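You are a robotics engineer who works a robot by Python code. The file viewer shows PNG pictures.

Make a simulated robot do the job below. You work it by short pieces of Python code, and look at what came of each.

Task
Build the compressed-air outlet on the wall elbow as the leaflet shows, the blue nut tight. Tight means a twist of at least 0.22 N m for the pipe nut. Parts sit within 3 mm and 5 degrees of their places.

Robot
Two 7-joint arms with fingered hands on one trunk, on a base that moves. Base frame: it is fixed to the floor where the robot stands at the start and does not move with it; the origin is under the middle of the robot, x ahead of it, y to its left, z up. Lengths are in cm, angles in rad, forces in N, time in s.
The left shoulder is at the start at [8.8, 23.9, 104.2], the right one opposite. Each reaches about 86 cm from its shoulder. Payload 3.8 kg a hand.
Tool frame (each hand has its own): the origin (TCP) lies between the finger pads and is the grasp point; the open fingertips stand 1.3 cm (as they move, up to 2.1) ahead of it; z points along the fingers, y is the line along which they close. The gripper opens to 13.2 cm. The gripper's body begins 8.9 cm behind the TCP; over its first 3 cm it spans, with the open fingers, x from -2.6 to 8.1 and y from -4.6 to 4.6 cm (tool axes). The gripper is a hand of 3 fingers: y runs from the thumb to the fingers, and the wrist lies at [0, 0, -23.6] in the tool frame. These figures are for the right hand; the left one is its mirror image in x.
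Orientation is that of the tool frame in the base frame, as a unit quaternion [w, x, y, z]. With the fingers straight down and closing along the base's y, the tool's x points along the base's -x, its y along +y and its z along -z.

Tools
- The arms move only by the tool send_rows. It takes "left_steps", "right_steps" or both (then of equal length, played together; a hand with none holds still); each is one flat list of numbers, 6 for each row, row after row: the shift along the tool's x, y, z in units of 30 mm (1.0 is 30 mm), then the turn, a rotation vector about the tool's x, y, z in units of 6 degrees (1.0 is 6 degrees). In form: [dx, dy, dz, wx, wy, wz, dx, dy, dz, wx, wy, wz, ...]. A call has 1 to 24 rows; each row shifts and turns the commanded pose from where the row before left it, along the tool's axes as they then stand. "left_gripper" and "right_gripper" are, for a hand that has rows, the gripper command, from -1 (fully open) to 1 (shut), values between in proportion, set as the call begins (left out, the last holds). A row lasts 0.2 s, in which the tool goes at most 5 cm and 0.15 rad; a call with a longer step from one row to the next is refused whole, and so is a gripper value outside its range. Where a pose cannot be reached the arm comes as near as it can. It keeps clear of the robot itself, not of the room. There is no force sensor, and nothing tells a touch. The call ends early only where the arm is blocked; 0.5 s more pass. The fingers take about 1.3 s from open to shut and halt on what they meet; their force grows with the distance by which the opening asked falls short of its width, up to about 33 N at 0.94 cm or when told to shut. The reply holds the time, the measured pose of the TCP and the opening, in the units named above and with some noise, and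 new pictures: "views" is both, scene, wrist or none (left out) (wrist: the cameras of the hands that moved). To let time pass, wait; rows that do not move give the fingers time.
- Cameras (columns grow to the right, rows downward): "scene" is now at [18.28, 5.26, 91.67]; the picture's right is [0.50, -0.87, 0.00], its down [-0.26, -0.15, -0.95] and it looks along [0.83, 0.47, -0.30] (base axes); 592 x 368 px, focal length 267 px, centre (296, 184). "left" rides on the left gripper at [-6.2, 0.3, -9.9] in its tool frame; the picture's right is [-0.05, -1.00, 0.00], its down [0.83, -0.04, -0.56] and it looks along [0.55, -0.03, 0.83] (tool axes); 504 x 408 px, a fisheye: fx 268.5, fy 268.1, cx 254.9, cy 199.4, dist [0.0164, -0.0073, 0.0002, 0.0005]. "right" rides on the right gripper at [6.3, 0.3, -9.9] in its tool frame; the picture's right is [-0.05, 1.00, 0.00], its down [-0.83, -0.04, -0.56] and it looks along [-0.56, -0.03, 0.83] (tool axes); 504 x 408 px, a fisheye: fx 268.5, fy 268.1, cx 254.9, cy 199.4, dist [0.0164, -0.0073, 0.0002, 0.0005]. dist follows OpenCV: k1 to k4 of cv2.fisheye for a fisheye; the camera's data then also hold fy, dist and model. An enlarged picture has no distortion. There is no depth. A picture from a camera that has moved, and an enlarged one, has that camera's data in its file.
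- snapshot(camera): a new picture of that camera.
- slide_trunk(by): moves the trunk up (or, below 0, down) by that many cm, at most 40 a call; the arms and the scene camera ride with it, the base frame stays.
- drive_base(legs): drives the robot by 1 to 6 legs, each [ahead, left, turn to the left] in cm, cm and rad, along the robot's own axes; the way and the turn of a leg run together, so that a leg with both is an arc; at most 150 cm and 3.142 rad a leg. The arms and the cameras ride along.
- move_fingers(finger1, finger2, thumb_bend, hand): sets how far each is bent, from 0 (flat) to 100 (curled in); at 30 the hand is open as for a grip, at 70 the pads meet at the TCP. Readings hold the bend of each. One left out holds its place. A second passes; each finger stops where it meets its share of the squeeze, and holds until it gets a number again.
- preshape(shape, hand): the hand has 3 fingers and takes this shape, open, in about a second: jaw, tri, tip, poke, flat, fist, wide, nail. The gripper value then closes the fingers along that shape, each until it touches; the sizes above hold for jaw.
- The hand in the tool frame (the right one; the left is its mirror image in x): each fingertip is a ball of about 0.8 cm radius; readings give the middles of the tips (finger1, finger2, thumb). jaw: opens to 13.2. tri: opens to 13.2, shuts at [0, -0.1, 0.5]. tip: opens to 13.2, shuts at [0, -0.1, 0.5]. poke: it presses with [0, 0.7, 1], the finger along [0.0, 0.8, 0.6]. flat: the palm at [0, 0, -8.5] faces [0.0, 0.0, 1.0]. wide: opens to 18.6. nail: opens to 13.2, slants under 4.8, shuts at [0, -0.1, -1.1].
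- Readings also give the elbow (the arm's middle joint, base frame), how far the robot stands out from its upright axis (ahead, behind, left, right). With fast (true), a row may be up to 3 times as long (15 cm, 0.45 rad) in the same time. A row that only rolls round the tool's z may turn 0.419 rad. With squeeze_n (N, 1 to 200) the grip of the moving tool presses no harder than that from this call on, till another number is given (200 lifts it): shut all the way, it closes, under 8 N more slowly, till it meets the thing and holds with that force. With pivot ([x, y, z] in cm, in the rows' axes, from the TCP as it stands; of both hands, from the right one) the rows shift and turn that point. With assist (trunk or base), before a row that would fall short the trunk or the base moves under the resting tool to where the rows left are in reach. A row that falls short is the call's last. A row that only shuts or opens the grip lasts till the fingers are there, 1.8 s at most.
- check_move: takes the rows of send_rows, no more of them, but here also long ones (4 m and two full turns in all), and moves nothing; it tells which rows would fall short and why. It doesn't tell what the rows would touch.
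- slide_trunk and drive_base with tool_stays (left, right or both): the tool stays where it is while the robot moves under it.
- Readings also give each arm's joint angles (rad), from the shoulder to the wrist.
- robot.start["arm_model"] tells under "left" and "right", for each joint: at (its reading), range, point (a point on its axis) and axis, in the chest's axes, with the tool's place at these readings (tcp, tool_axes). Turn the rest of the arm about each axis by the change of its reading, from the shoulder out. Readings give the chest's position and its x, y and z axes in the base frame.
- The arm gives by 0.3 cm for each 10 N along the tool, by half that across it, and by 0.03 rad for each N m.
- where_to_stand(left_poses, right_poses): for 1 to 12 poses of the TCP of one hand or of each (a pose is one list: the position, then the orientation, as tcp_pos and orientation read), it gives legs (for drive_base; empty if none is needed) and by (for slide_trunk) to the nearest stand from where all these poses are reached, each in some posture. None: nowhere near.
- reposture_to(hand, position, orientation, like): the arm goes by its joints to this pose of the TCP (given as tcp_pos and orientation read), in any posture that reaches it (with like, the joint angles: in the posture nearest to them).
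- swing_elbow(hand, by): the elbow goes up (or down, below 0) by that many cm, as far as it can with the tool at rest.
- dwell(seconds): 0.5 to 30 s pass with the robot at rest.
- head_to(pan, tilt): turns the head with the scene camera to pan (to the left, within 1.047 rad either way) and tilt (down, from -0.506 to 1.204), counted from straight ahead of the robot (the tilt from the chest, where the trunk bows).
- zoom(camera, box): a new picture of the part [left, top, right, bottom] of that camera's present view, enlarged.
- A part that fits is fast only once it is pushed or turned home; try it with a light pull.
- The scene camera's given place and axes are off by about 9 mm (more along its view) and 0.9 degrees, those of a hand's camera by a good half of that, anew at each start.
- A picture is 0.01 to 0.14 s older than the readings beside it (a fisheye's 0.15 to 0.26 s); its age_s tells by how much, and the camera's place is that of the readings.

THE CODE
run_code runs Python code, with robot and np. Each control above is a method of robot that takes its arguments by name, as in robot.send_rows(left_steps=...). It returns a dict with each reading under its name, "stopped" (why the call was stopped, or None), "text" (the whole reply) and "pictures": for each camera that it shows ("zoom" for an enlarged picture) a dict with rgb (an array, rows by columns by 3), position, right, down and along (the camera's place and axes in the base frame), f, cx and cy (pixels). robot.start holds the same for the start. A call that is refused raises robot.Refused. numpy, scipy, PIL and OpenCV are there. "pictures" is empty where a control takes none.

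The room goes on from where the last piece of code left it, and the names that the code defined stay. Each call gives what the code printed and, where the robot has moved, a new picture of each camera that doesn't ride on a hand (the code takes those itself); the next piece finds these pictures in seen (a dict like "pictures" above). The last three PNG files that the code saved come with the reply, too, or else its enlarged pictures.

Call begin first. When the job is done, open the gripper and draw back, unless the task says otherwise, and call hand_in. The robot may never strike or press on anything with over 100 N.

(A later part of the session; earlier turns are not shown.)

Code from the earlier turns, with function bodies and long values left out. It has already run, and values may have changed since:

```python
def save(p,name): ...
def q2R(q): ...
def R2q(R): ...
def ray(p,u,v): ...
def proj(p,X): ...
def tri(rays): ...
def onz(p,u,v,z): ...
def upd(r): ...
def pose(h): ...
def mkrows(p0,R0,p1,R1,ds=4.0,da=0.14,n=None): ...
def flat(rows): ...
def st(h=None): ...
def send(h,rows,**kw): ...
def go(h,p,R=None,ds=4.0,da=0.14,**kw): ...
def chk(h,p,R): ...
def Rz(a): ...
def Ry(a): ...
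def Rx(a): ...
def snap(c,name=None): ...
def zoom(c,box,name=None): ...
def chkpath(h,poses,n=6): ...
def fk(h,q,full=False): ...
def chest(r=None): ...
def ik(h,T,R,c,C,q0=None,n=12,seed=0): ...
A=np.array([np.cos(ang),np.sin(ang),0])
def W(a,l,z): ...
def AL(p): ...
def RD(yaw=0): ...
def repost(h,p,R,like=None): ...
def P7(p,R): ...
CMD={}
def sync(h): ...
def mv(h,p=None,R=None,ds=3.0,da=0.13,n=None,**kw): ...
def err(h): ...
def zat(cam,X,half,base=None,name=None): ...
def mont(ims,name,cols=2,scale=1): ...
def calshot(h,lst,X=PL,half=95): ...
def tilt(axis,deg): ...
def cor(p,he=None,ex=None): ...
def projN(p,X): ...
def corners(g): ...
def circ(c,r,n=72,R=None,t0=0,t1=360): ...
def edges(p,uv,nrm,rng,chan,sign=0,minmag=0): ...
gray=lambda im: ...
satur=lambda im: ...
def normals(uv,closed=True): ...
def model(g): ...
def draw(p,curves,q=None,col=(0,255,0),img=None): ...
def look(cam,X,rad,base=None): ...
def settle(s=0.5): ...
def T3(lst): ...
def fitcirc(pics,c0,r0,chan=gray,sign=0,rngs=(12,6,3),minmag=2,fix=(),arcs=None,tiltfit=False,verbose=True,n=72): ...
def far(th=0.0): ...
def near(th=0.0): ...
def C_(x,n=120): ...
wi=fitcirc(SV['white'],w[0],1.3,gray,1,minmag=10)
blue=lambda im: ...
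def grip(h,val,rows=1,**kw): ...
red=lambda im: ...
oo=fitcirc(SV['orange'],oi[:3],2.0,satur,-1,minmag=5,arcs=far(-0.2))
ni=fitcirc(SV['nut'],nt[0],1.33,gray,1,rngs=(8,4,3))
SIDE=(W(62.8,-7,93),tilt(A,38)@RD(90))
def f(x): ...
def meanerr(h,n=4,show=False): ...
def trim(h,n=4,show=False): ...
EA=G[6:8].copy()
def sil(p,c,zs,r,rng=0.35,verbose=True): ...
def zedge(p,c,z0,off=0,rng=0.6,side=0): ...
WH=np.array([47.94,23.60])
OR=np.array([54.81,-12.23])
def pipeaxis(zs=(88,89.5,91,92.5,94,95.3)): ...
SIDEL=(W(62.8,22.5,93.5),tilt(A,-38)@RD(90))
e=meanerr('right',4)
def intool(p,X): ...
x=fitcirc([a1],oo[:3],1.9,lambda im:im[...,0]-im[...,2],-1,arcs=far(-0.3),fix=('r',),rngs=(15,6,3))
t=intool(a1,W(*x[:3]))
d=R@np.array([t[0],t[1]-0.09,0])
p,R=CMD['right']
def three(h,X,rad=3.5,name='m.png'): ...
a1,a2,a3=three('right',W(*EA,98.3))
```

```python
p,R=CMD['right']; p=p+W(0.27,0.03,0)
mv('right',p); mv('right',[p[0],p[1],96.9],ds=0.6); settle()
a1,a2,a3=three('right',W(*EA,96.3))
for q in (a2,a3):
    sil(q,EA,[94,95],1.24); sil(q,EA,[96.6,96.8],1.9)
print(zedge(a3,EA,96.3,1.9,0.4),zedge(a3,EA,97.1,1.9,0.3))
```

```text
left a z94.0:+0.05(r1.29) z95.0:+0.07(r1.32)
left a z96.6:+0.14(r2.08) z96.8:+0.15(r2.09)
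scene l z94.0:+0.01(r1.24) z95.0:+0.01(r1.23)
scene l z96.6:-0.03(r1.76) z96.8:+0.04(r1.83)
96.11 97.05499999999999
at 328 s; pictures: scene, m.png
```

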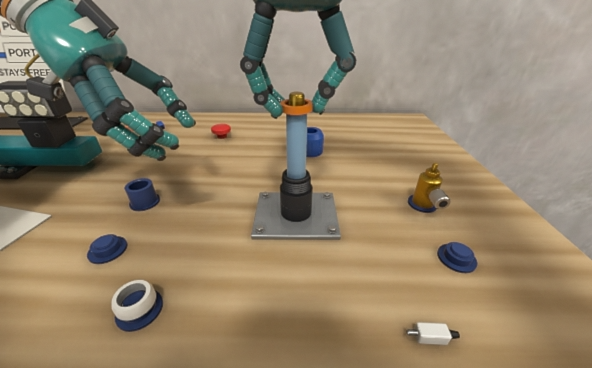

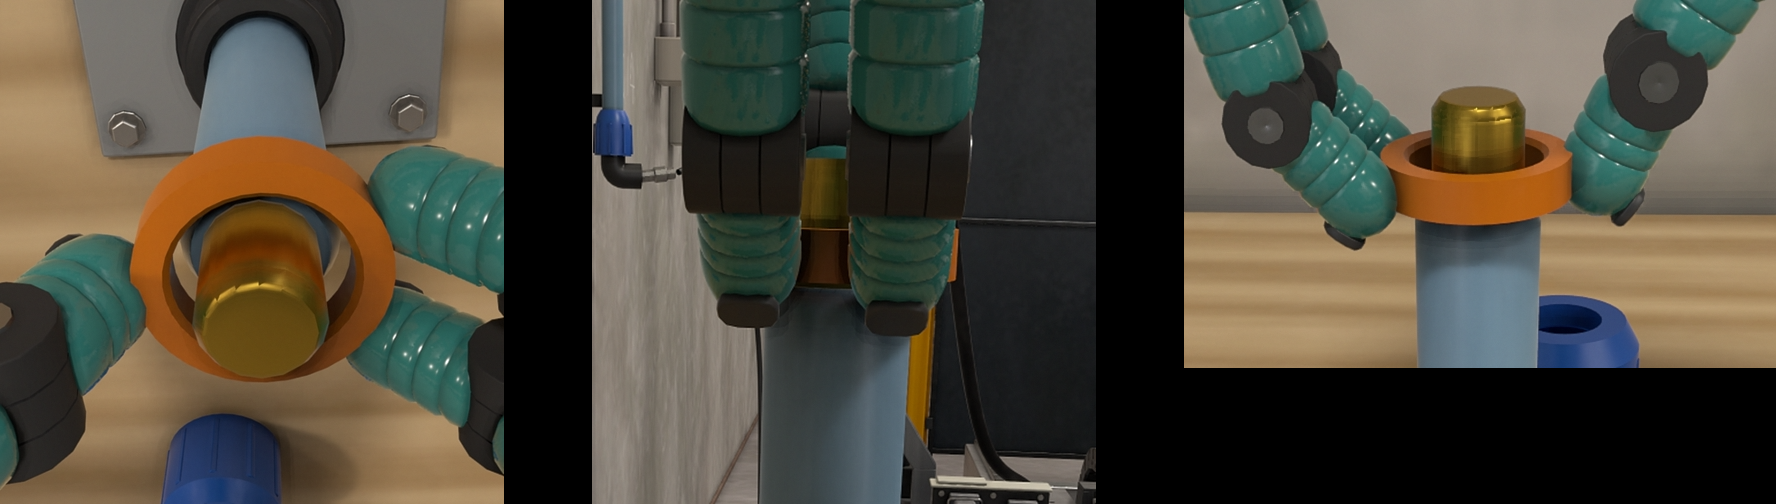

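```python
p,R=CMD['right']; p=p+W(0.07,-0.01,0)
mv('right',p); mv('right',[p[0],p[1],95.0],ds=0.25); r=settle(); print(err('right'),r['right_fingertips'])
b1=look('scene',W(*EA,95),3)
if err('right')[0][2]<0.3:
    mv('right',[p[0],p[1],90.1],ds=0.5); r=settle(); print(err('right'),r['right_fingertips'])
    b2=look('scene',W(*EA,92),7)
    grip('right',0.2); settle(1)
    a1,a2,a3=three('right',W(*EA,88.5),4.5,None)
    mont([b1,b2,a2['rgb'][::-1,::-1],a3],'m.png',2)
```

```text
(array([-0.002, -0.142,  0.04 ]), array([-0.004,  0.001, -0.005])) [[1.18, 2.26, 0.43], [-1.24, 2.0, 0.51], [0.01, -2.36, 0.38]]
(array([-0.155,  0.039,  0.08 ]), array([-0.006,  0.001, -0.005])) [[1.18, 2.26, 0.43], [-1.24, 2.0, 0.51], [0.01, -2.36, 0.38]]
at 336 s; pictures: scene, m.png
```

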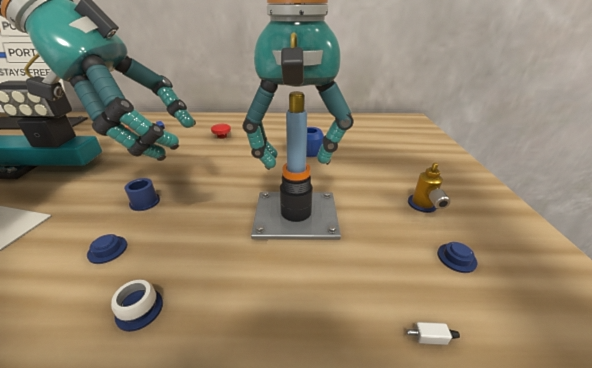

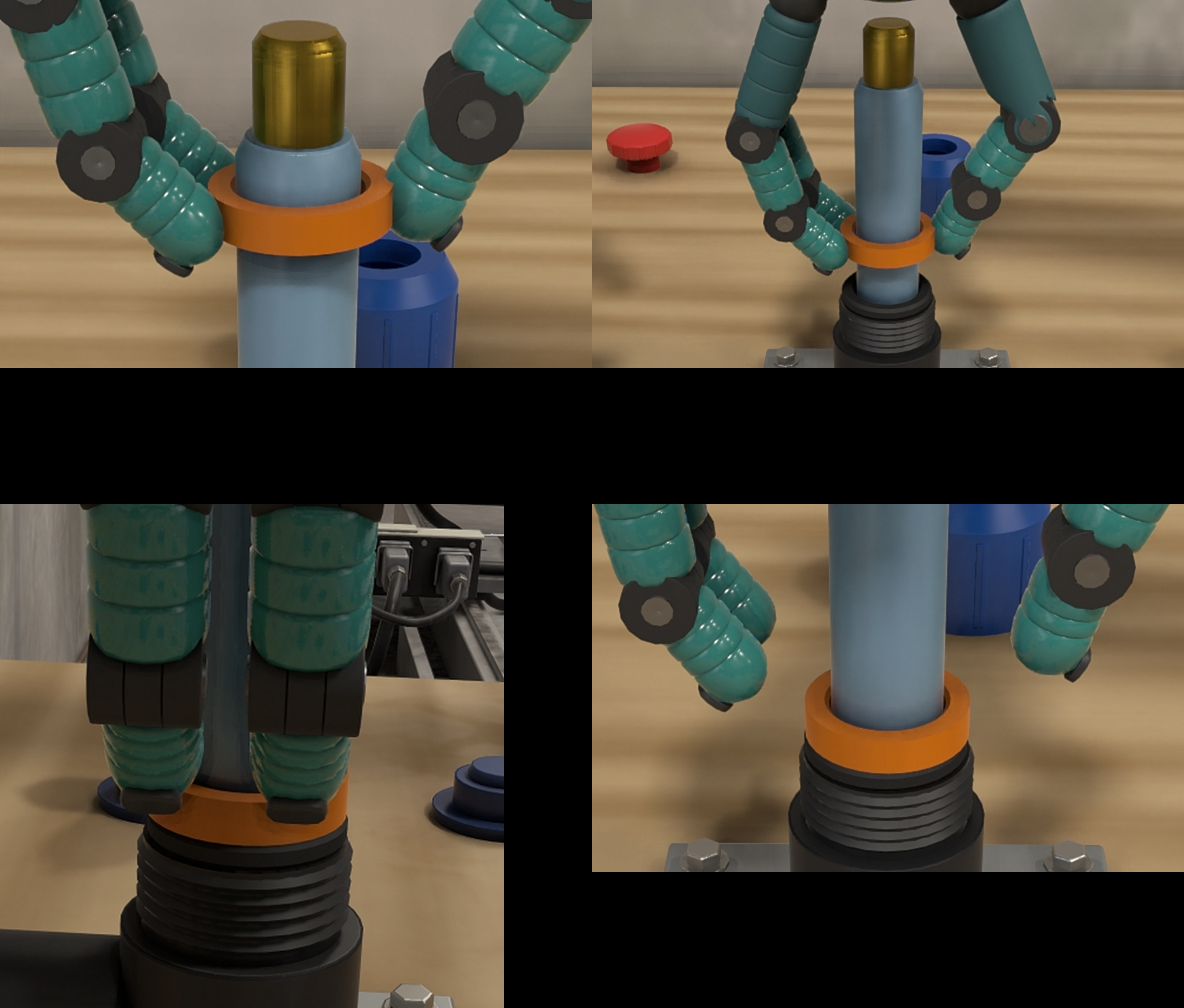

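```python
grip('right',0.0); p,R=CMD['right']; mv('right',[p[0],p[1],103],ds=2)
mv('right',W(62.8,-7,102),RD(45)); mv('right',*SIDE)
R=RD(0)
mv('left',W(52,24,95),R); grip('left',0.15)
mv('left',W(*WH,86)-0.09*R[:,1],R)
mv('left',W(*WH,82.55)-0.09*R[:,1],R,ds=1); e=meanerr('left',4); print(e)
a1,a2,a3=three('left',W(*WH,82),4.5)
x=fitcirc([a1],wi[:3],1.3,gray,1,minmag=10,fix=('r',),rngs=(15,6,3)); print(intool(a1,W(*x[:3])))
x=fitcirc([a1],[wi[0],wi[1],82.75],1.68,gray,-1,minmag=5,fix=('z',),rngs=(10,6,3)); print(intool(a1,W(*x[:3])))
```

```text
[ 0.05   0.133 -0.017  0.006  0.001 -0.001]
circle [47.898 23.624 82.814  1.3    0.     0.   ] n 72 res 0.01
[ 0.12  -0.    -0.214]
circle [47.854 23.624 82.75   1.683  0.     0.   ] n 72 res 0.02
[ 0.164 -0.001 -0.15 ]
at 353 s; pictures: scene, m.png
```

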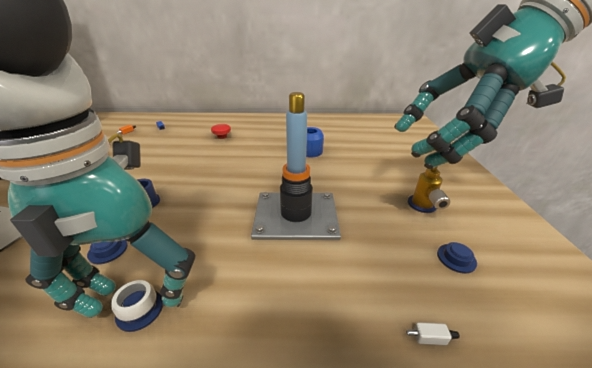

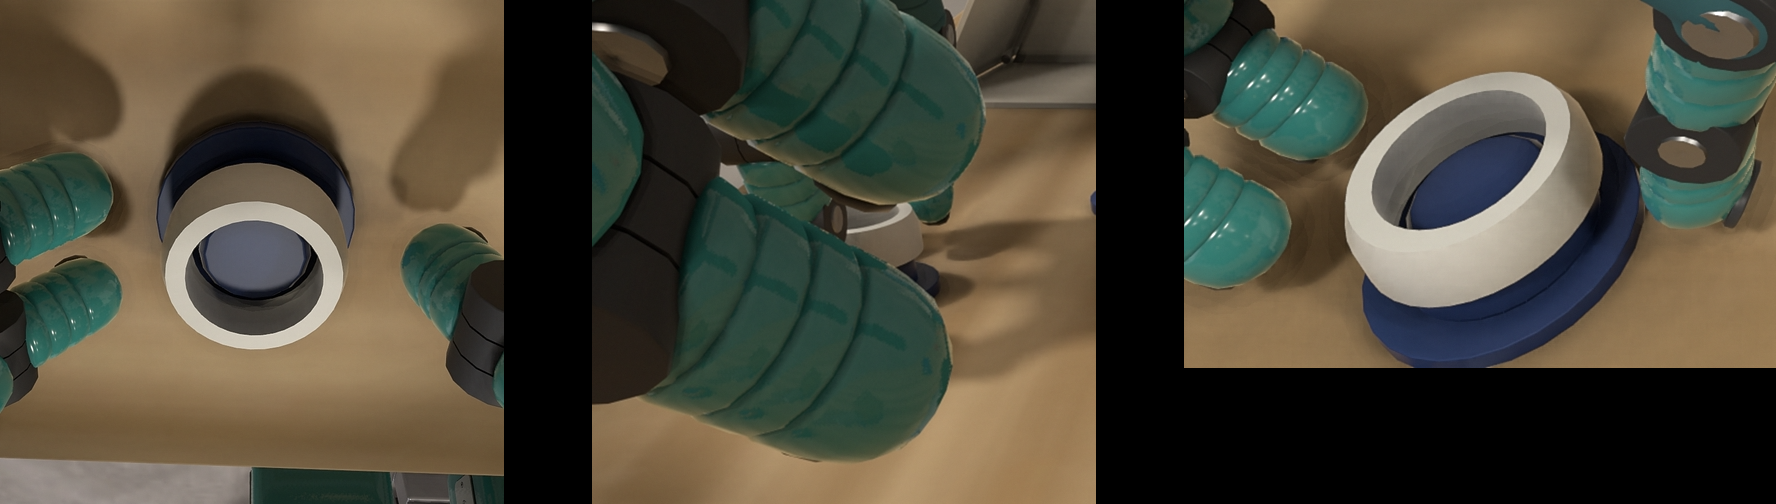

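```python
p,R=CMD['left']; d=W(-0.1,-0.09,0); CMD['left']=(p-d,R); mv('left',p)
grip('left',0.3); r=grip('left',1.0,squeeze_n=6); r=settle(); print(r['left_finger_gap'],r['left_fingertips'],err('left'))
mv('left',p+[0,0,1.2],ds=0.3); mv('left',p+[0,0,3],ds=0.8); r=settle(); print(r['left_finger_gap'],r['left_fingertips'],err('left'))
save(look('scene',W(*WH,84.),4),'z1.png')
if r['left_finger_gap']>2.3:
    grip('right',-1)
    mv('left',[p[0],p[1],101.5],ds=2.5)
    mv('left',W(*EA,101.5)-0.09*R[:,1],ds=2.5); mv('left',W(*EA,99.8)-0.09*R[:,1],ds=1); settle(1); print(err('left'))
    a1,a2,a3=three('left',W(*EA,98.3))
    for q in (a2,a3):
        sil(q,EA,[95.3],1.24); sil(q,EA,[96.7,97.3],.88,0.25); sil(q,EA,[99.0,99.3,99.6],1.85)
```

```text
2.99 [[-1.19, 2.45, 0.54], [1.26, 2.41, 0.56], [0.02, -2.3, 0.37]] (array([-0.046, -0.082, -0.01 ]), array([ 0.006,  0.001, -0.001]))
2.99 [[-1.19, 2.45, 0.54], [1.26, 2.41, 0.56], [0.02, -2.3, 0.37]] (array([-0.065,  0.109, -0.18 ]), array([ 0.006,  0.001, -0.001]))
(array([-0.231, -0.01 , -0.1  ]), array([ 0.004,  0.001, -0.001]))
right a z95.3:-0.04(r1.24)
right a z96.7:-0.04(r0.90) z97.3:+0.06(r0.80)
right a z99.0:-0.24(r1.83) z99.3:-0.24(r1.84) z99.6:-0.24(r1.83)
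scene l z95.3:+0.01(r1.24)
scene l z96.7:+0.00(r0.88) z97.3:+0.00(r0.88)
scene l z99.0:+0.19(r1.99) z99.3:+0.19(r1.97) z99.6:+0.13(r1.76)
at 366 s; pictures: scene, z1.png, m.png
```

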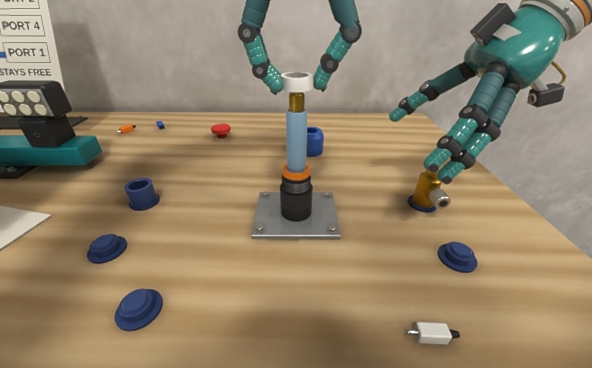

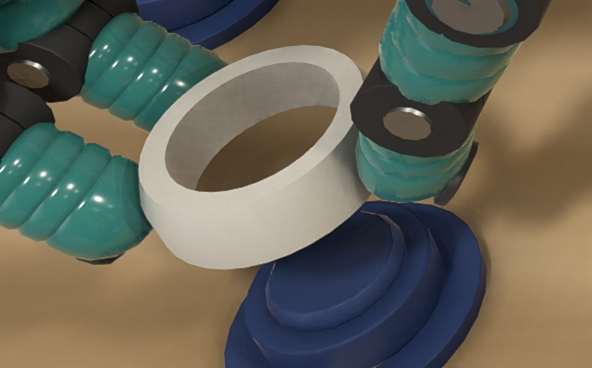

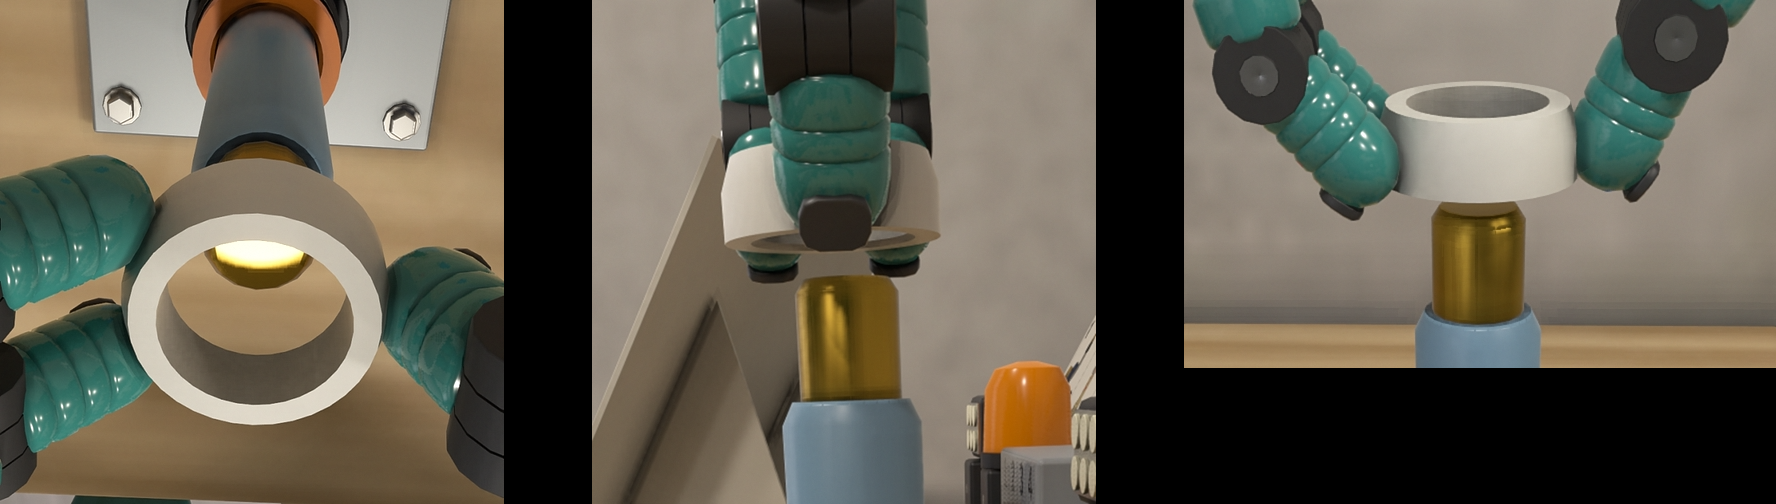

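```python
p,R=CMD['left']; p=p+W(0.19,0,0)
mv('left',p); mv('left',[p[0],p[1],97.3],ds=0.6); settle()
a1,a2,a3=three('left',W(*EA,96.3))
for q in (a2,a3):
    sil(q,EA,[94,95],1.24); sil(q,EA,[96.3,96.6,96.9,97.2],1.85)
```

```text
right a z94.0:-0.02(r1.24) z95.0:-0.02(r1.24)
right a z96.3:-0.00(r1.83) z96.6:-0.00(r1.83) z96.9:-0.00(r1.83) z97.2:-0.01(r1.81)
scene l z94.0:+0.01(r1.24) z95.0:+0.01(r1.23)
scene l z96.3:-0.18(r1.67) z96.6:+0.12(r1.97) z96.9:-0.06(r1.75) z97.2:-0.07(r1.64)
at 368 s; pictures: scene, m.png
```

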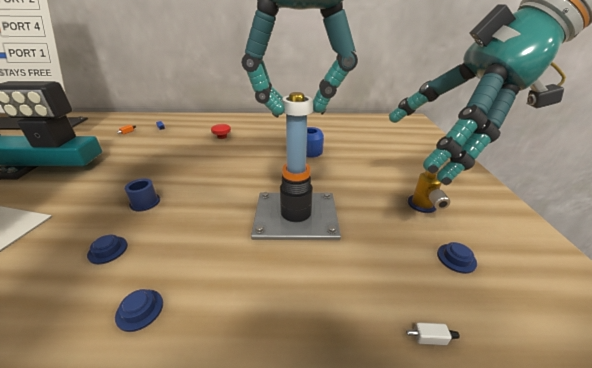

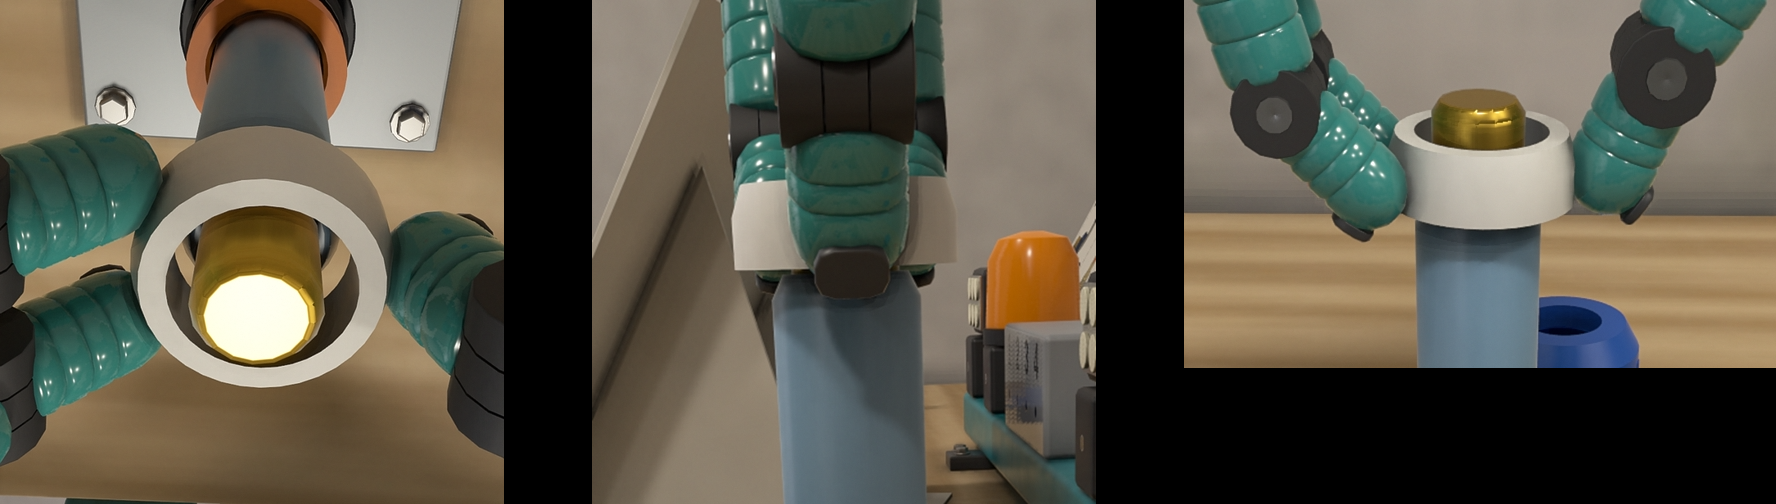

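```python
p,R=CMD['left']; p=p+W(-0.01,0.06,0)
mv('left',p); mv('left',[p[0],p[1],95.0],ds=0.25); r=settle(); print(err('left'),r['left_fingertips'])
b1=look('scene',W(*EA,95),3)
if err('left')[0][2]<0.2:
    mv('left',[p[0],p[1],90.15],ds=0.5); r=settle(); print(err('left'),r['left_fingertips'])
    b2=look('scene',W(*EA,92),7)
    grip('left',0.2); settle(1)
    grip('left',0.0); mv('left',[p[0],p[1],103],ds=2); settle()
    a1,a2,a3=three('left',W(*EA,88.5),4.5,None)
    mont([b1,b2,a2['rgb'][::-1,::-1],a3],'m.png',2)
```

```text
(array([-0.188,  0.002, -0.05 ]), array([ 0.004,  0.001, -0.001])) [[-1.23, 2.48, 0.51], [1.2, 2.41, 0.5], [-0.02, -2.33, 0.44]]
(array([-0.177, -0.078, -0.09 ]), array([ 0.004,  0.001, -0.001])) [[-1.23, 2.48, 0.51], [1.2, 2.41, 0.5], [-0.02, -2.33, 0.44]]
at 380 s; pictures: scene, m.png
```

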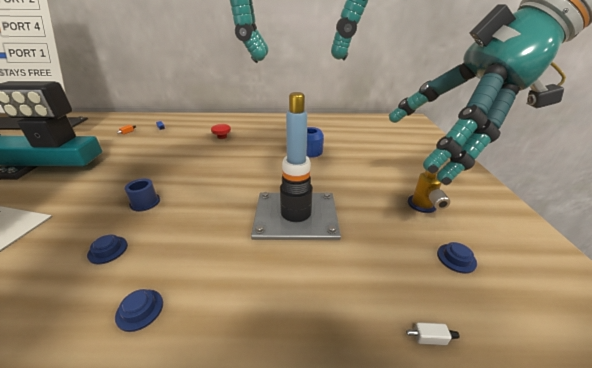

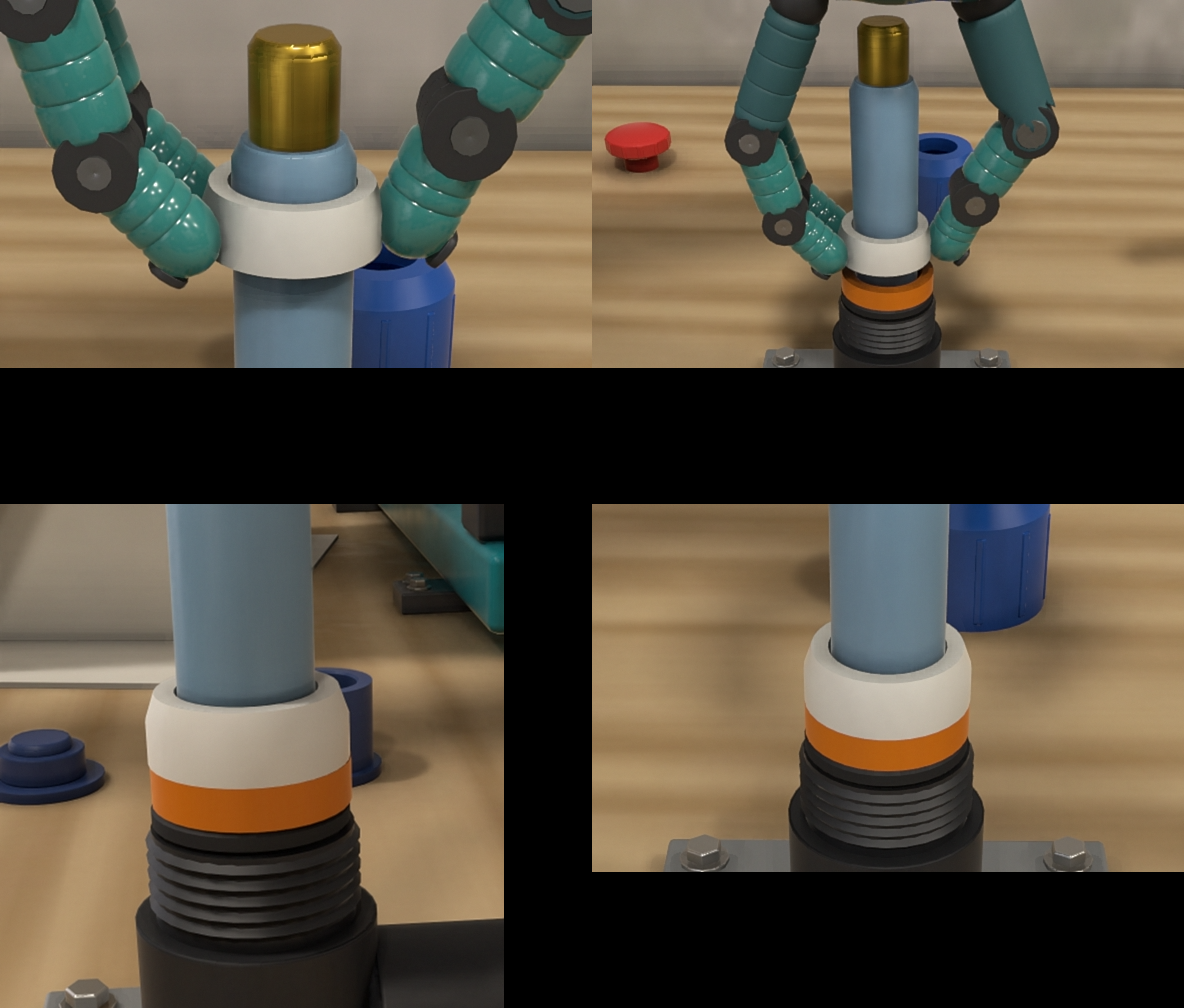

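```python
mv('left',W(55,24,112),RD(0)); mv('left',W(44,27,122),RD(0))
mv('right',W(60,-9,104),RD(45)); mv('right',W(56,-14,118),RD(0))
r=upd(robot.slide_trunk(by=-8)); print(r['stopped'],AL(r['chest position']),r['chest axes']); st()
r=upd(robot.drive_base(legs=[[1,0,0.33]])); print(r['stopped'],r['robot x, y, heading'],AL(r['chest position']))
sync('left');sync('right'); print(AL(CMD['left'][0]),AL(CMD['right'][0]))
r=upd(robot.head_to(pan=-0.33,tilt=0.35))
NUT=np.array([84.0,4.67])
print(chkpath('right',[(W(72,0,110),RD(0)),(W(*NUT,92),RD(0)),(W(*NUT,84),RD(0))]))
```

```text
None [ 16.173   7.959 110.14 ] [[0.8505, 0.3393, -0.4018], [-0.3705, 0.9288, 0.0], [0.3732, 0.1489, 0.9157]]
left [30.55, 41.42, 114.2] [0.0, -0.191, 0.982, 0.001] gap 6.55 j [2.15, 1.321, -0.735, 2.133, -0.806, 2.009, 0.005] elb [18.96, 64.61, 123.34]
right [56.96, 8.03, 110.28] [0.002, -0.19, 0.982, 0.0] gap 13.11 j [2.007, 1.286, -0.866, 1.859, 1.983, -2.011, -0.401] elb [53.87, -18.18, 120.34]
None [9.62, 12.83, 0.712] [ 17.049   9.136 110.21 ]
[ 37.231  36.122 114.07 ] [ 61.701   1.476 110.06 ]
every row is in reach
right fingertips at the last pose, as now bent (base frame): [[72.1, 42.1, 83.5], [74.3, 43.1, 83.5], [78.8, 28.8, 83.6]]
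at 391 s; pictures: scene
```

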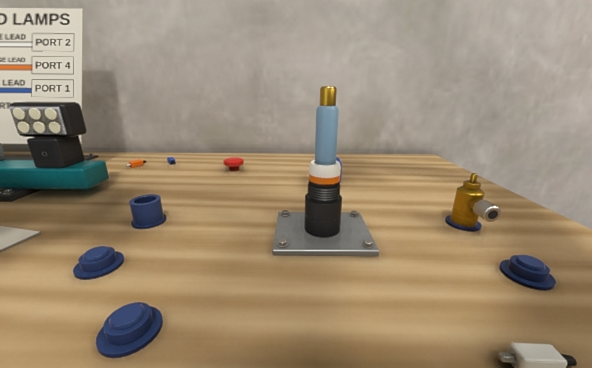

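```python
R=RD(0)
mv('right',W(72,0,109),R); mv('right',W(*NUT,100),R); grip('right',-0.25)
mv('right',W(*NUT,88)-0.06*R[:,1],R); settle(); trim('right',5,True)
a1=look('right',W(*NUT,83.5),4.5)
x=fitcirc([a1],ni[:3],1.356,gray,1,fix=('r',),rngs=(15,6,3)); print(intool(a1,W(*x[:3])))
x=fitcirc([a1],ni[:3],1.356,gray,1,fix=('z',),rngs=(15,6,3)); print(intool(a1,W(*x[:3])))
save(dict(rgb=draw(a1,[C_(x),C_(np.r_[x[:2],84.0,2.68]),C_(np.r_[x[:2],80.0,2.68])])),'r.png'); st('right')
```

```text
[[ 0.036  0.061  0.03  -0.001  0.004  0.005]
 [ 0.046  0.165 -0.03  -0.001  0.004  0.005]
 [-0.066  0.103 -0.06  -0.001  0.004  0.005]
 [ 0.03   0.075 -0.11  -0.001  0.004  0.005]
 [ 0.03   0.021 -0.06  -0.001  0.004  0.005]]
trimmed [ 0.015  0.085 -0.046 -0.001  0.004  0.005]
numpy/_core/fromnumeric.py:3860: RuntimeWarning: Mean of empty slice.
  return _methods._mean(a, axis=axis, dtype=dtype,
numpy/_core/_methods.py:144: RuntimeWarning: invalid value encountered in scalar divide
  ret = ret.dtype.type(ret / rcount)
circle [84.004  4.666 84.841  1.356  0.     0.   ] n 0 res nan
[0.151 0.018 3.248]
circle [84.004  4.666 84.841  1.356  0.     0.   ] n 0 res nan
[0.151 0.018 3.248]
right [76.23, 35.91, 88.09] [0.003, -0.191, 0.982, 0.0] gap 8.28 j [1.906, 0.941, -1.396, 1.005, 1.691, -1.522, -0.761] elb [62.08, 9.41, 112.69]
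at 405 s; pictures: scene, r.png
```

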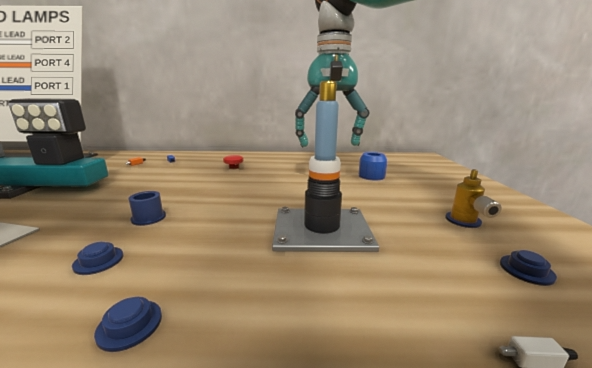

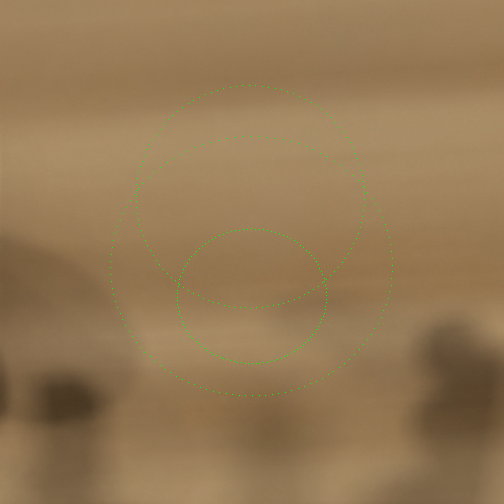

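```python
mv('right',W(*NUT,94)); settle()
b=snap('right','r.png'); b['cam']='right'
s=snap('scene'); s['cam']='scene'
print(AL(onz(cor(s),373,156,84.8)))
```

```text
[83.824 -3.953 84.8  ]
at 406 s; pictures: scene, r.png
```

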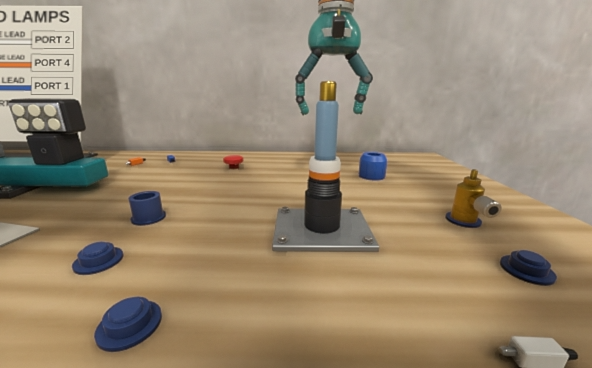

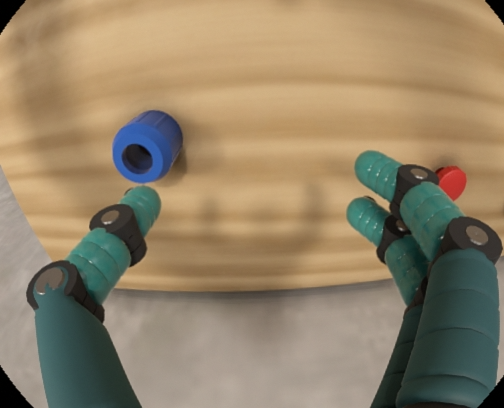

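```python
X=AL(onz(cor(b),136,157,84.8)); print(X)
z0=look('right',W(X[0],X[1],83.5),4.5)
x=fitcirc([z0],X,1.356,gray,1,fix=('z',),rngs=(20,8,3))
NUT=x[:2].copy(); R=RD(0)
mv('right',W(*NUT,94),R); mv('right',W(*NUT,88)-0.06*R[:,1],R); settle()
a1=look('right',W(*NUT,83.5),4.5)
x=fitcirc([a1,z0],np.r_[NUT,84.8],1.356,gray,1,rngs=(15,6,3)); 
x=fitcirc([a1],x[:3],1.356,gray,1,fix=('z',),rngs=(15,6,3)); print(intool(a1,W(*x[:3])),err('right'))
save(dict(rgb=draw(a1,[C_(x),C_(np.r_[x[:2],84.0,2.68]),C_(np.r_[x[:2],80.0,2.68])])),'r.png')
```

```text
[85.369 -4.645 84.8  ]
circle [85.592 -4.633 84.8    1.352  0.     0.   ] n 71 res 0.22
circle [85.698 -4.775 84.532  1.379  0.     0.   ] n 142 res 0.29
circle [85.69  -4.774 84.532  1.385  0.     0.   ] n 72 res 0.02
[-0.044  0.029  3.448] (array([ 0.033, -0.106, -0.02 ]), array([-0.001, -0.006, -0.001]))
at 409 s; pictures: scene, r.png
```

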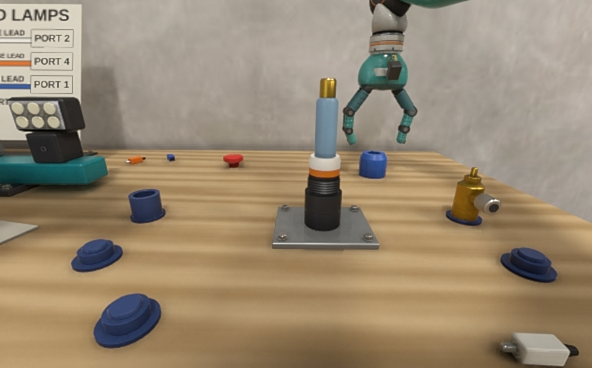

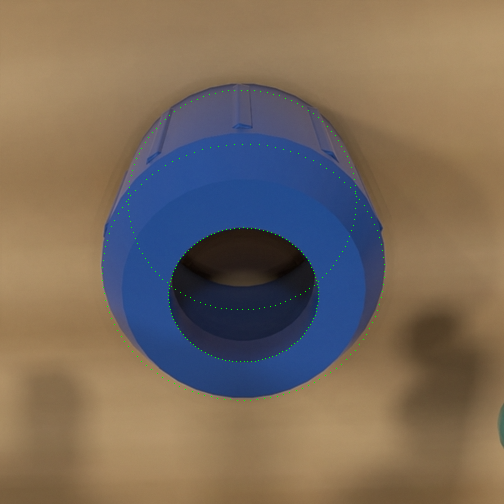

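```python
x=fitcirc([a1],np.r_[x[0]-0.12,x[1],84.8],1.356,gray,1,fix=('z',),rngs=(8,6,3)); t=intool(a1,W(*x[:3])); print(t)
p,R=CMD['right']; p=p+R@np.array([t[0],t[1]-0.06,0]); p[2]=84.05
mv('right',p,ds=1); settle()
a1=look('right',W(*NUT,83.5),4.8)
x=fitcirc([a1],x[:3],1.356,gray,1,fix=('r',),rngs=(12,6,3)); print(intool(a1,W(*x[:3])),err('right'))
a3=look('scene',W(*NUT,83),5)
mont([draw(a1,[C_(x),C_(np.r_[x[:2],x[2]-0.9,2.68]),C_(np.r_[x[:2],80.0,2.68])]),draw(a3,[C_(x),C_(np.r_[x[:2],x[2]-0.9,2.68]),C_(np.r_[x[:2],80.0,2.68])])],'m.png')
```

```text
circle [85.55  -4.768 84.8    1.355  0.     0.   ] n 72 res 0.04
[0.094 0.034 3.179]
circle [85.527 -4.704 84.818  1.356  0.     0.   ] n 72 res 0.02
[ 0.075  0.14  -0.738] (array([ 0.109, -0.127,  0.03 ]), array([-0.001, -0.006, -0.001]))
at 411 s; pictures: scene, m.png
```

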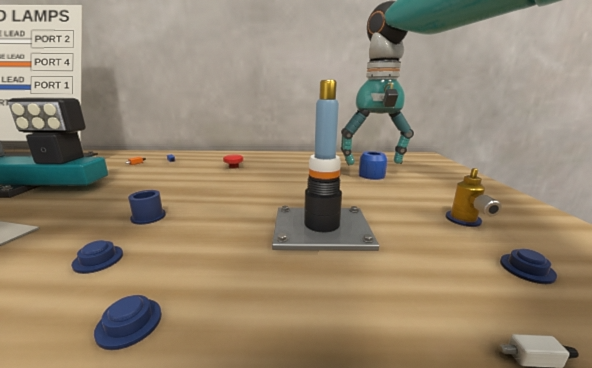

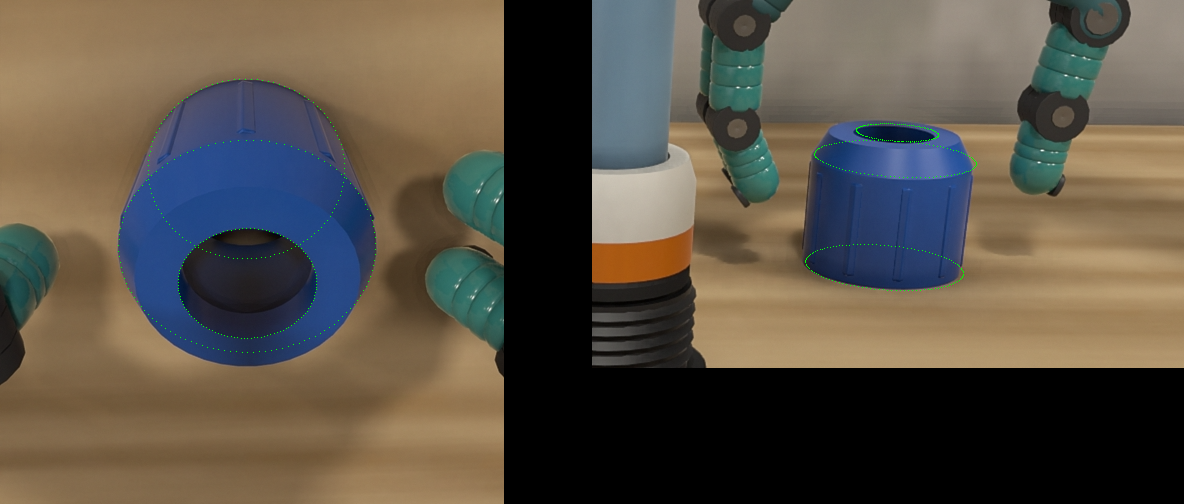

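```python
p,R=CMD['right']; p=p+R@np.array([0.07,0.06,0]); p[2]=83.95
mv('right',p); grip('right',0.0)
r=grip('right',1.0,squeeze_n=7); r=grip('right',1.0,squeeze_n=14); r=settle(); print(r['right_finger_gap'],r['right_fingertips'],err('right'))
mv('right',p+[0,0,2],ds=0.6); r=settle(); print(r['right_finger_gap'],r['right_fingertips'],err('right'))
a1=look('right',W(*NUT,85.5),4.8)
x=fitcirc([a1],np.r_[x[:2],86.8],1.356,gray,1,fix=('r',),rngs=(12,6,3)); print(intool(a1,W(*x[:3])))
mv('right',W(80,-4,106),ds=2.5); r=settle()
a3=look('scene',pose('right')[0]-[0,0,2],6)
mont([a1,a3],'m.png'); st()
```

```text
4.64 [[1.24, 3.06, 0.46], [-1.23, 3.03, 0.47], [0.01, -3.12, 0.44]] (array([-0.061,  0.019, -0.08 ]), array([-0.001, -0.006, -0.001]))
4.64 [[1.24, 3.06, 0.46], [-1.23, 3.03, 0.47], [0.01, -3.12, 0.44]] (array([0.029, 0.003, 0.03 ]), array([-0.001, -0.006, -0.001]))
circle [85.546 -4.548 86.997  1.356  0.     0.   ] n 71 res 0.26
[-0.095  0.106 -1.017]
left [20.79, 47.19, 114.12] [-0.002, -0.35, 0.937, 0.001] gap 6.55 j [2.171, 1.325, -0.747, 2.126, -0.801, 2.011, 0.002] elb [2.25, 65.85, 123.22]
right [75.76, 26.19, 106.02] [0.001, -0.19, 0.982, 0.002] gap 4.64 j [2.114, 1.232, -1.283, 1.187, 1.763, -1.857, -0.778] elb [62.22, 1.0, 120.6]
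at 419 s; pictures: scene, m.png
```

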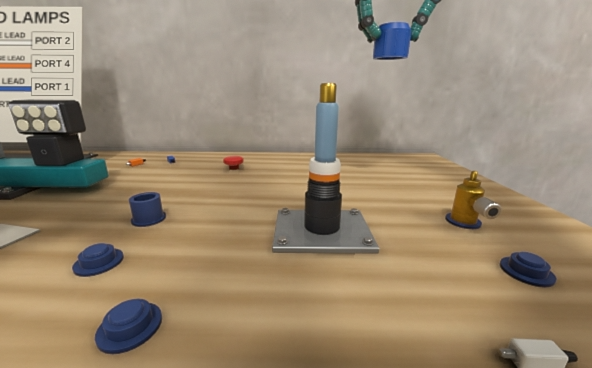

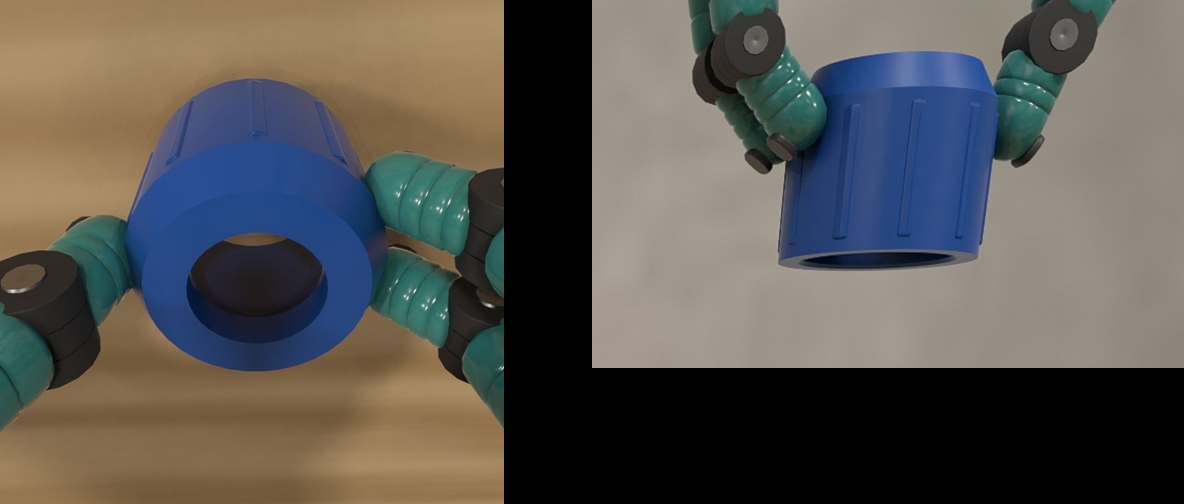

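```python
r=upd(robot.drive_base(legs=[[0,0,-0.33]])); print(r['stopped'],r['robot x, y, heading'])
r=upd(robot.slide_trunk(by=5)); print(r['stopped'],AL(r['chest position']))
r=upd(robot.head_to(pan=0,tilt=0.45))
sync('left');sync('right'); print(AL(CMD['left'][0]),AL(CMD['right'][0]))
mv('left',W(58,24,108),RD(45)); grip('left',-1); mv('left',*SIDEL)
R=RD(0)
mv('right',W(*EA,105)-0.06*R[:,1],R,ds=2.5); settle(); trim('right',4)
mv('right',W(*EA,102.8)-0.06*R[:,1],R,ds=1); settle()
a1,a2,a3=three('right',W(*EA,99.5),5.5)
for q in (a2,a3):
    sil(q,EA,[95.3],1.24); sil(q,EA,[96.7,97.3],.88,0.25); sil(q,EA,[99.3,100,100.7,101.4],2.7,0.5)
st('right')
```

```text
None [10.21, 12.7, 0.376]
None [ 14.712   8.108 115.6  ]
[ 45.019  26.956 119.05 ] [ 72.412 -25.318 111.01 ]
trimmed [ 0.061  0.109  0.007 -0.001 -0.004 -0.007]
left a z95.3:+0.09(r1.31)
left a z96.7:+0.03(r0.90) z97.3:+0.02(r0.90)
left a z99.3:+0.31(r2.83) z100.0:+0.28(r2.87) z100.7:+0.22(r2.80) z101.4:+0.23(r2.79)
scene l z95.3:+0.00(r1.23)
scene l z96.7:-0.01(r0.88) z97.3:-0.01(r0.88)
scene l z99.3:+0.01(r2.68) z100.0:+0.01(r2.68) z100.7:+0.01(r2.68) z101.4:+0.01(r2.67)
right [55.35, 30.78, 102.74] [-0.003, -0.193, 0.981, 0.0] gap 4.64 j [1.941, 0.628, -1.222, 1.449, 1.733, -1.691, -0.326] elb [54.33, 1.14, 122.6]
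at 439 s; pictures: scene, m.png
```

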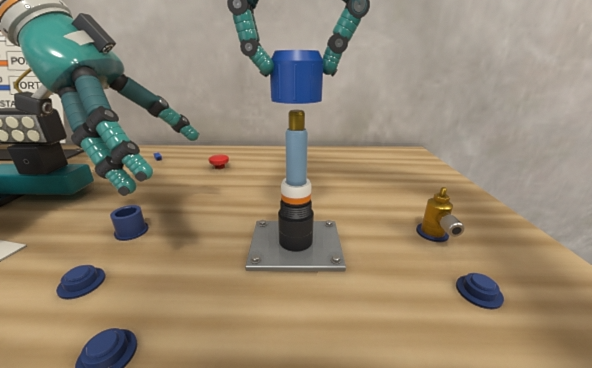

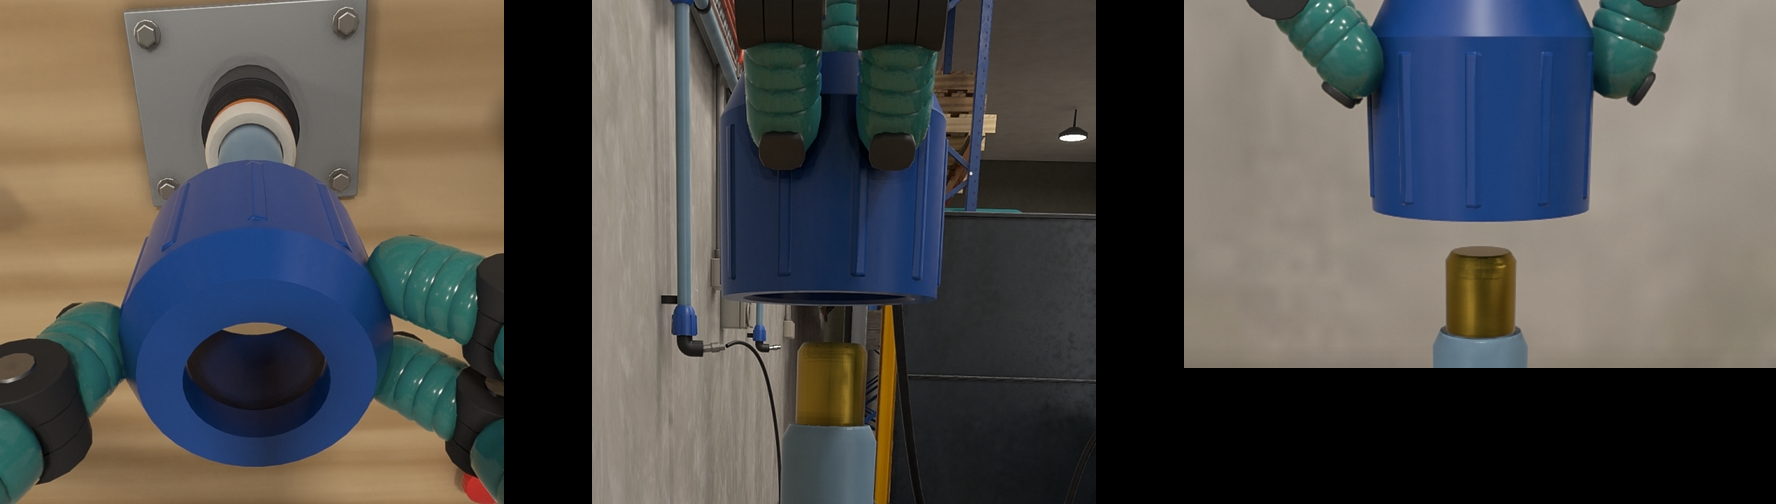

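```python
p,R=CMD['right']; p=p+W(-0.11,-0.02,0)
mv('right',p); mv('right',[p[0],p[1],97],ds=0.8); mv('right',[p[0],p[1],94.3],ds=0.3); r=settle(); print(err('right'),r['right_fingertips'])
a1,a2,a3=three('right',W(*EA,90.5),6)
for q in (a2,a3):
    sil(q,EA,[86,86.5],2.0,0.15); sil(q,EA,[87.9,88.2,88.8,89.1],1.88,0.2); sil(q,EA,[90.7,91.3,92,92.7],2.7,0.25)
```

```text
(array([-0.049,  0.08 , -0.1  ]), array([-0.001,  0.006,  0.004])) [[1.24, 3.06, 0.46], [-1.23, 3.03, 0.47], [0.03, -3.11, 0.35]]
left a z86.0:+0.06(r1.99) z86.5:+0.05(r2.00)
left a z87.9:+0.07(r1.85) z88.2:+0.04(r1.84) z88.8:+0.04(r1.86) z89.1:+0.04(r1.86)
left a z90.7:-0.01(r2.70) z91.3:-0.01(r2.75) z92.0:-0.01(r2.76) z92.7:+0.01(r2.76)
scene l z86.0:+0.07(r1.98) z86.5:+0.07(r1.98)
scene l z87.9:+0.03(r1.71) z88.2:+0.05(r1.84) z88.8:+0.04(r1.85) z89.1:+0.04(r1.83)
scene l z90.7:+0.09(r2.67) z91.3:+0.09(r2.67) z92.0:+0.08(r2.67) z92.7:+0.07(r2.68)
at 444 s; pictures: scene, m.png
```

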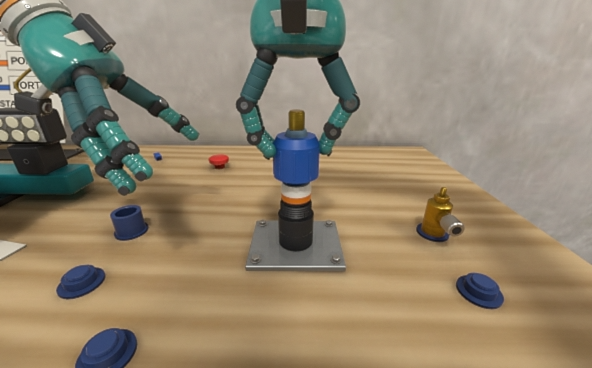

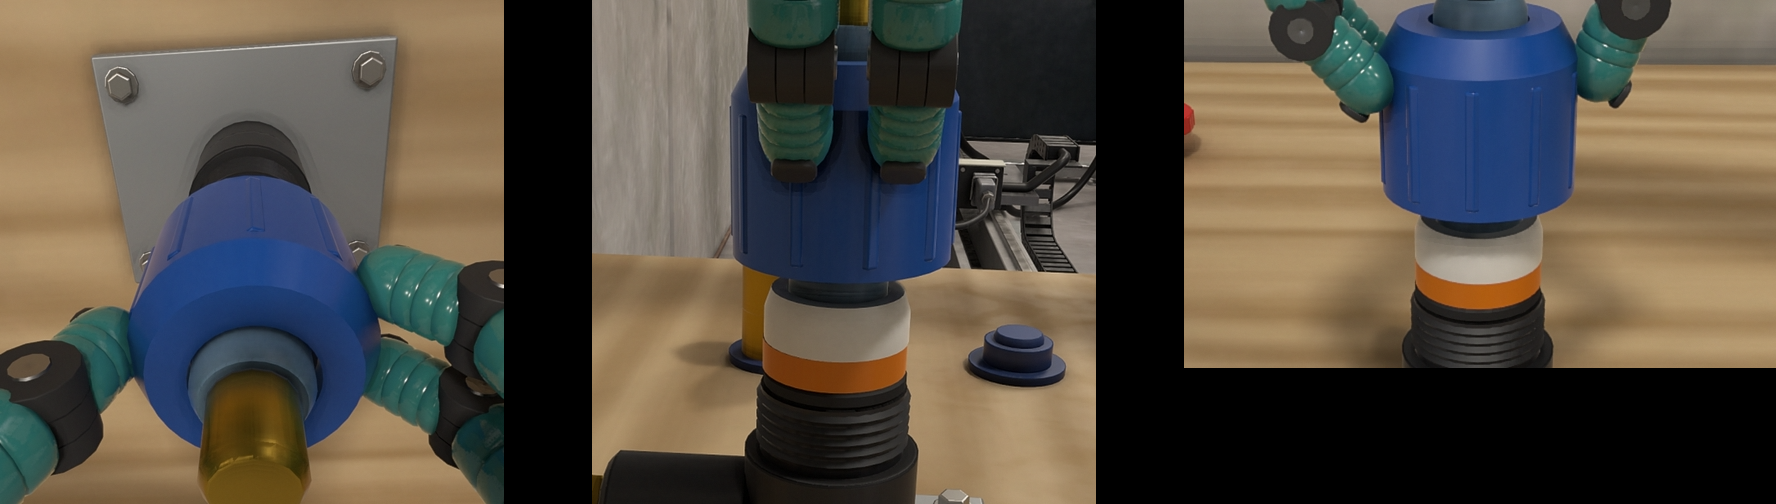

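```python
p,R=CMD['right']; p=p+W(0.05,-0.03,0); mv('right',p)
def nutz(z0,rng=0.5):
    zz=look('scene',W(*EA,z0+1.5),3.5); return zedge(zz,EA,z0,2.68,rng),zz
for z in np.arange(93.7,89.5,-0.3):
    mv('right',[p[0],p[1],z],ds=0.2); r=settle()
    b,zz=nutz(z-4.0+0.2,0.5)
    print(round(z,1),err('right')[0],r['right_fingertips'],'bottom',round(b,2),round(b-z,2))
    if b-z>-3.75 or err('right')[0][2]>0.25: break
a1,a2,a3=three('right',W(*EA,89),6)
```

```text
93.7 [-0.032  0.062  0.08 ] [[1.24, 3.06, 0.46], [-1.23, 3.03, 0.47], [0.03, -3.11, 0.35]] bottom 89.96 -3.73
at 446 s; pictures: scene, m.png
```

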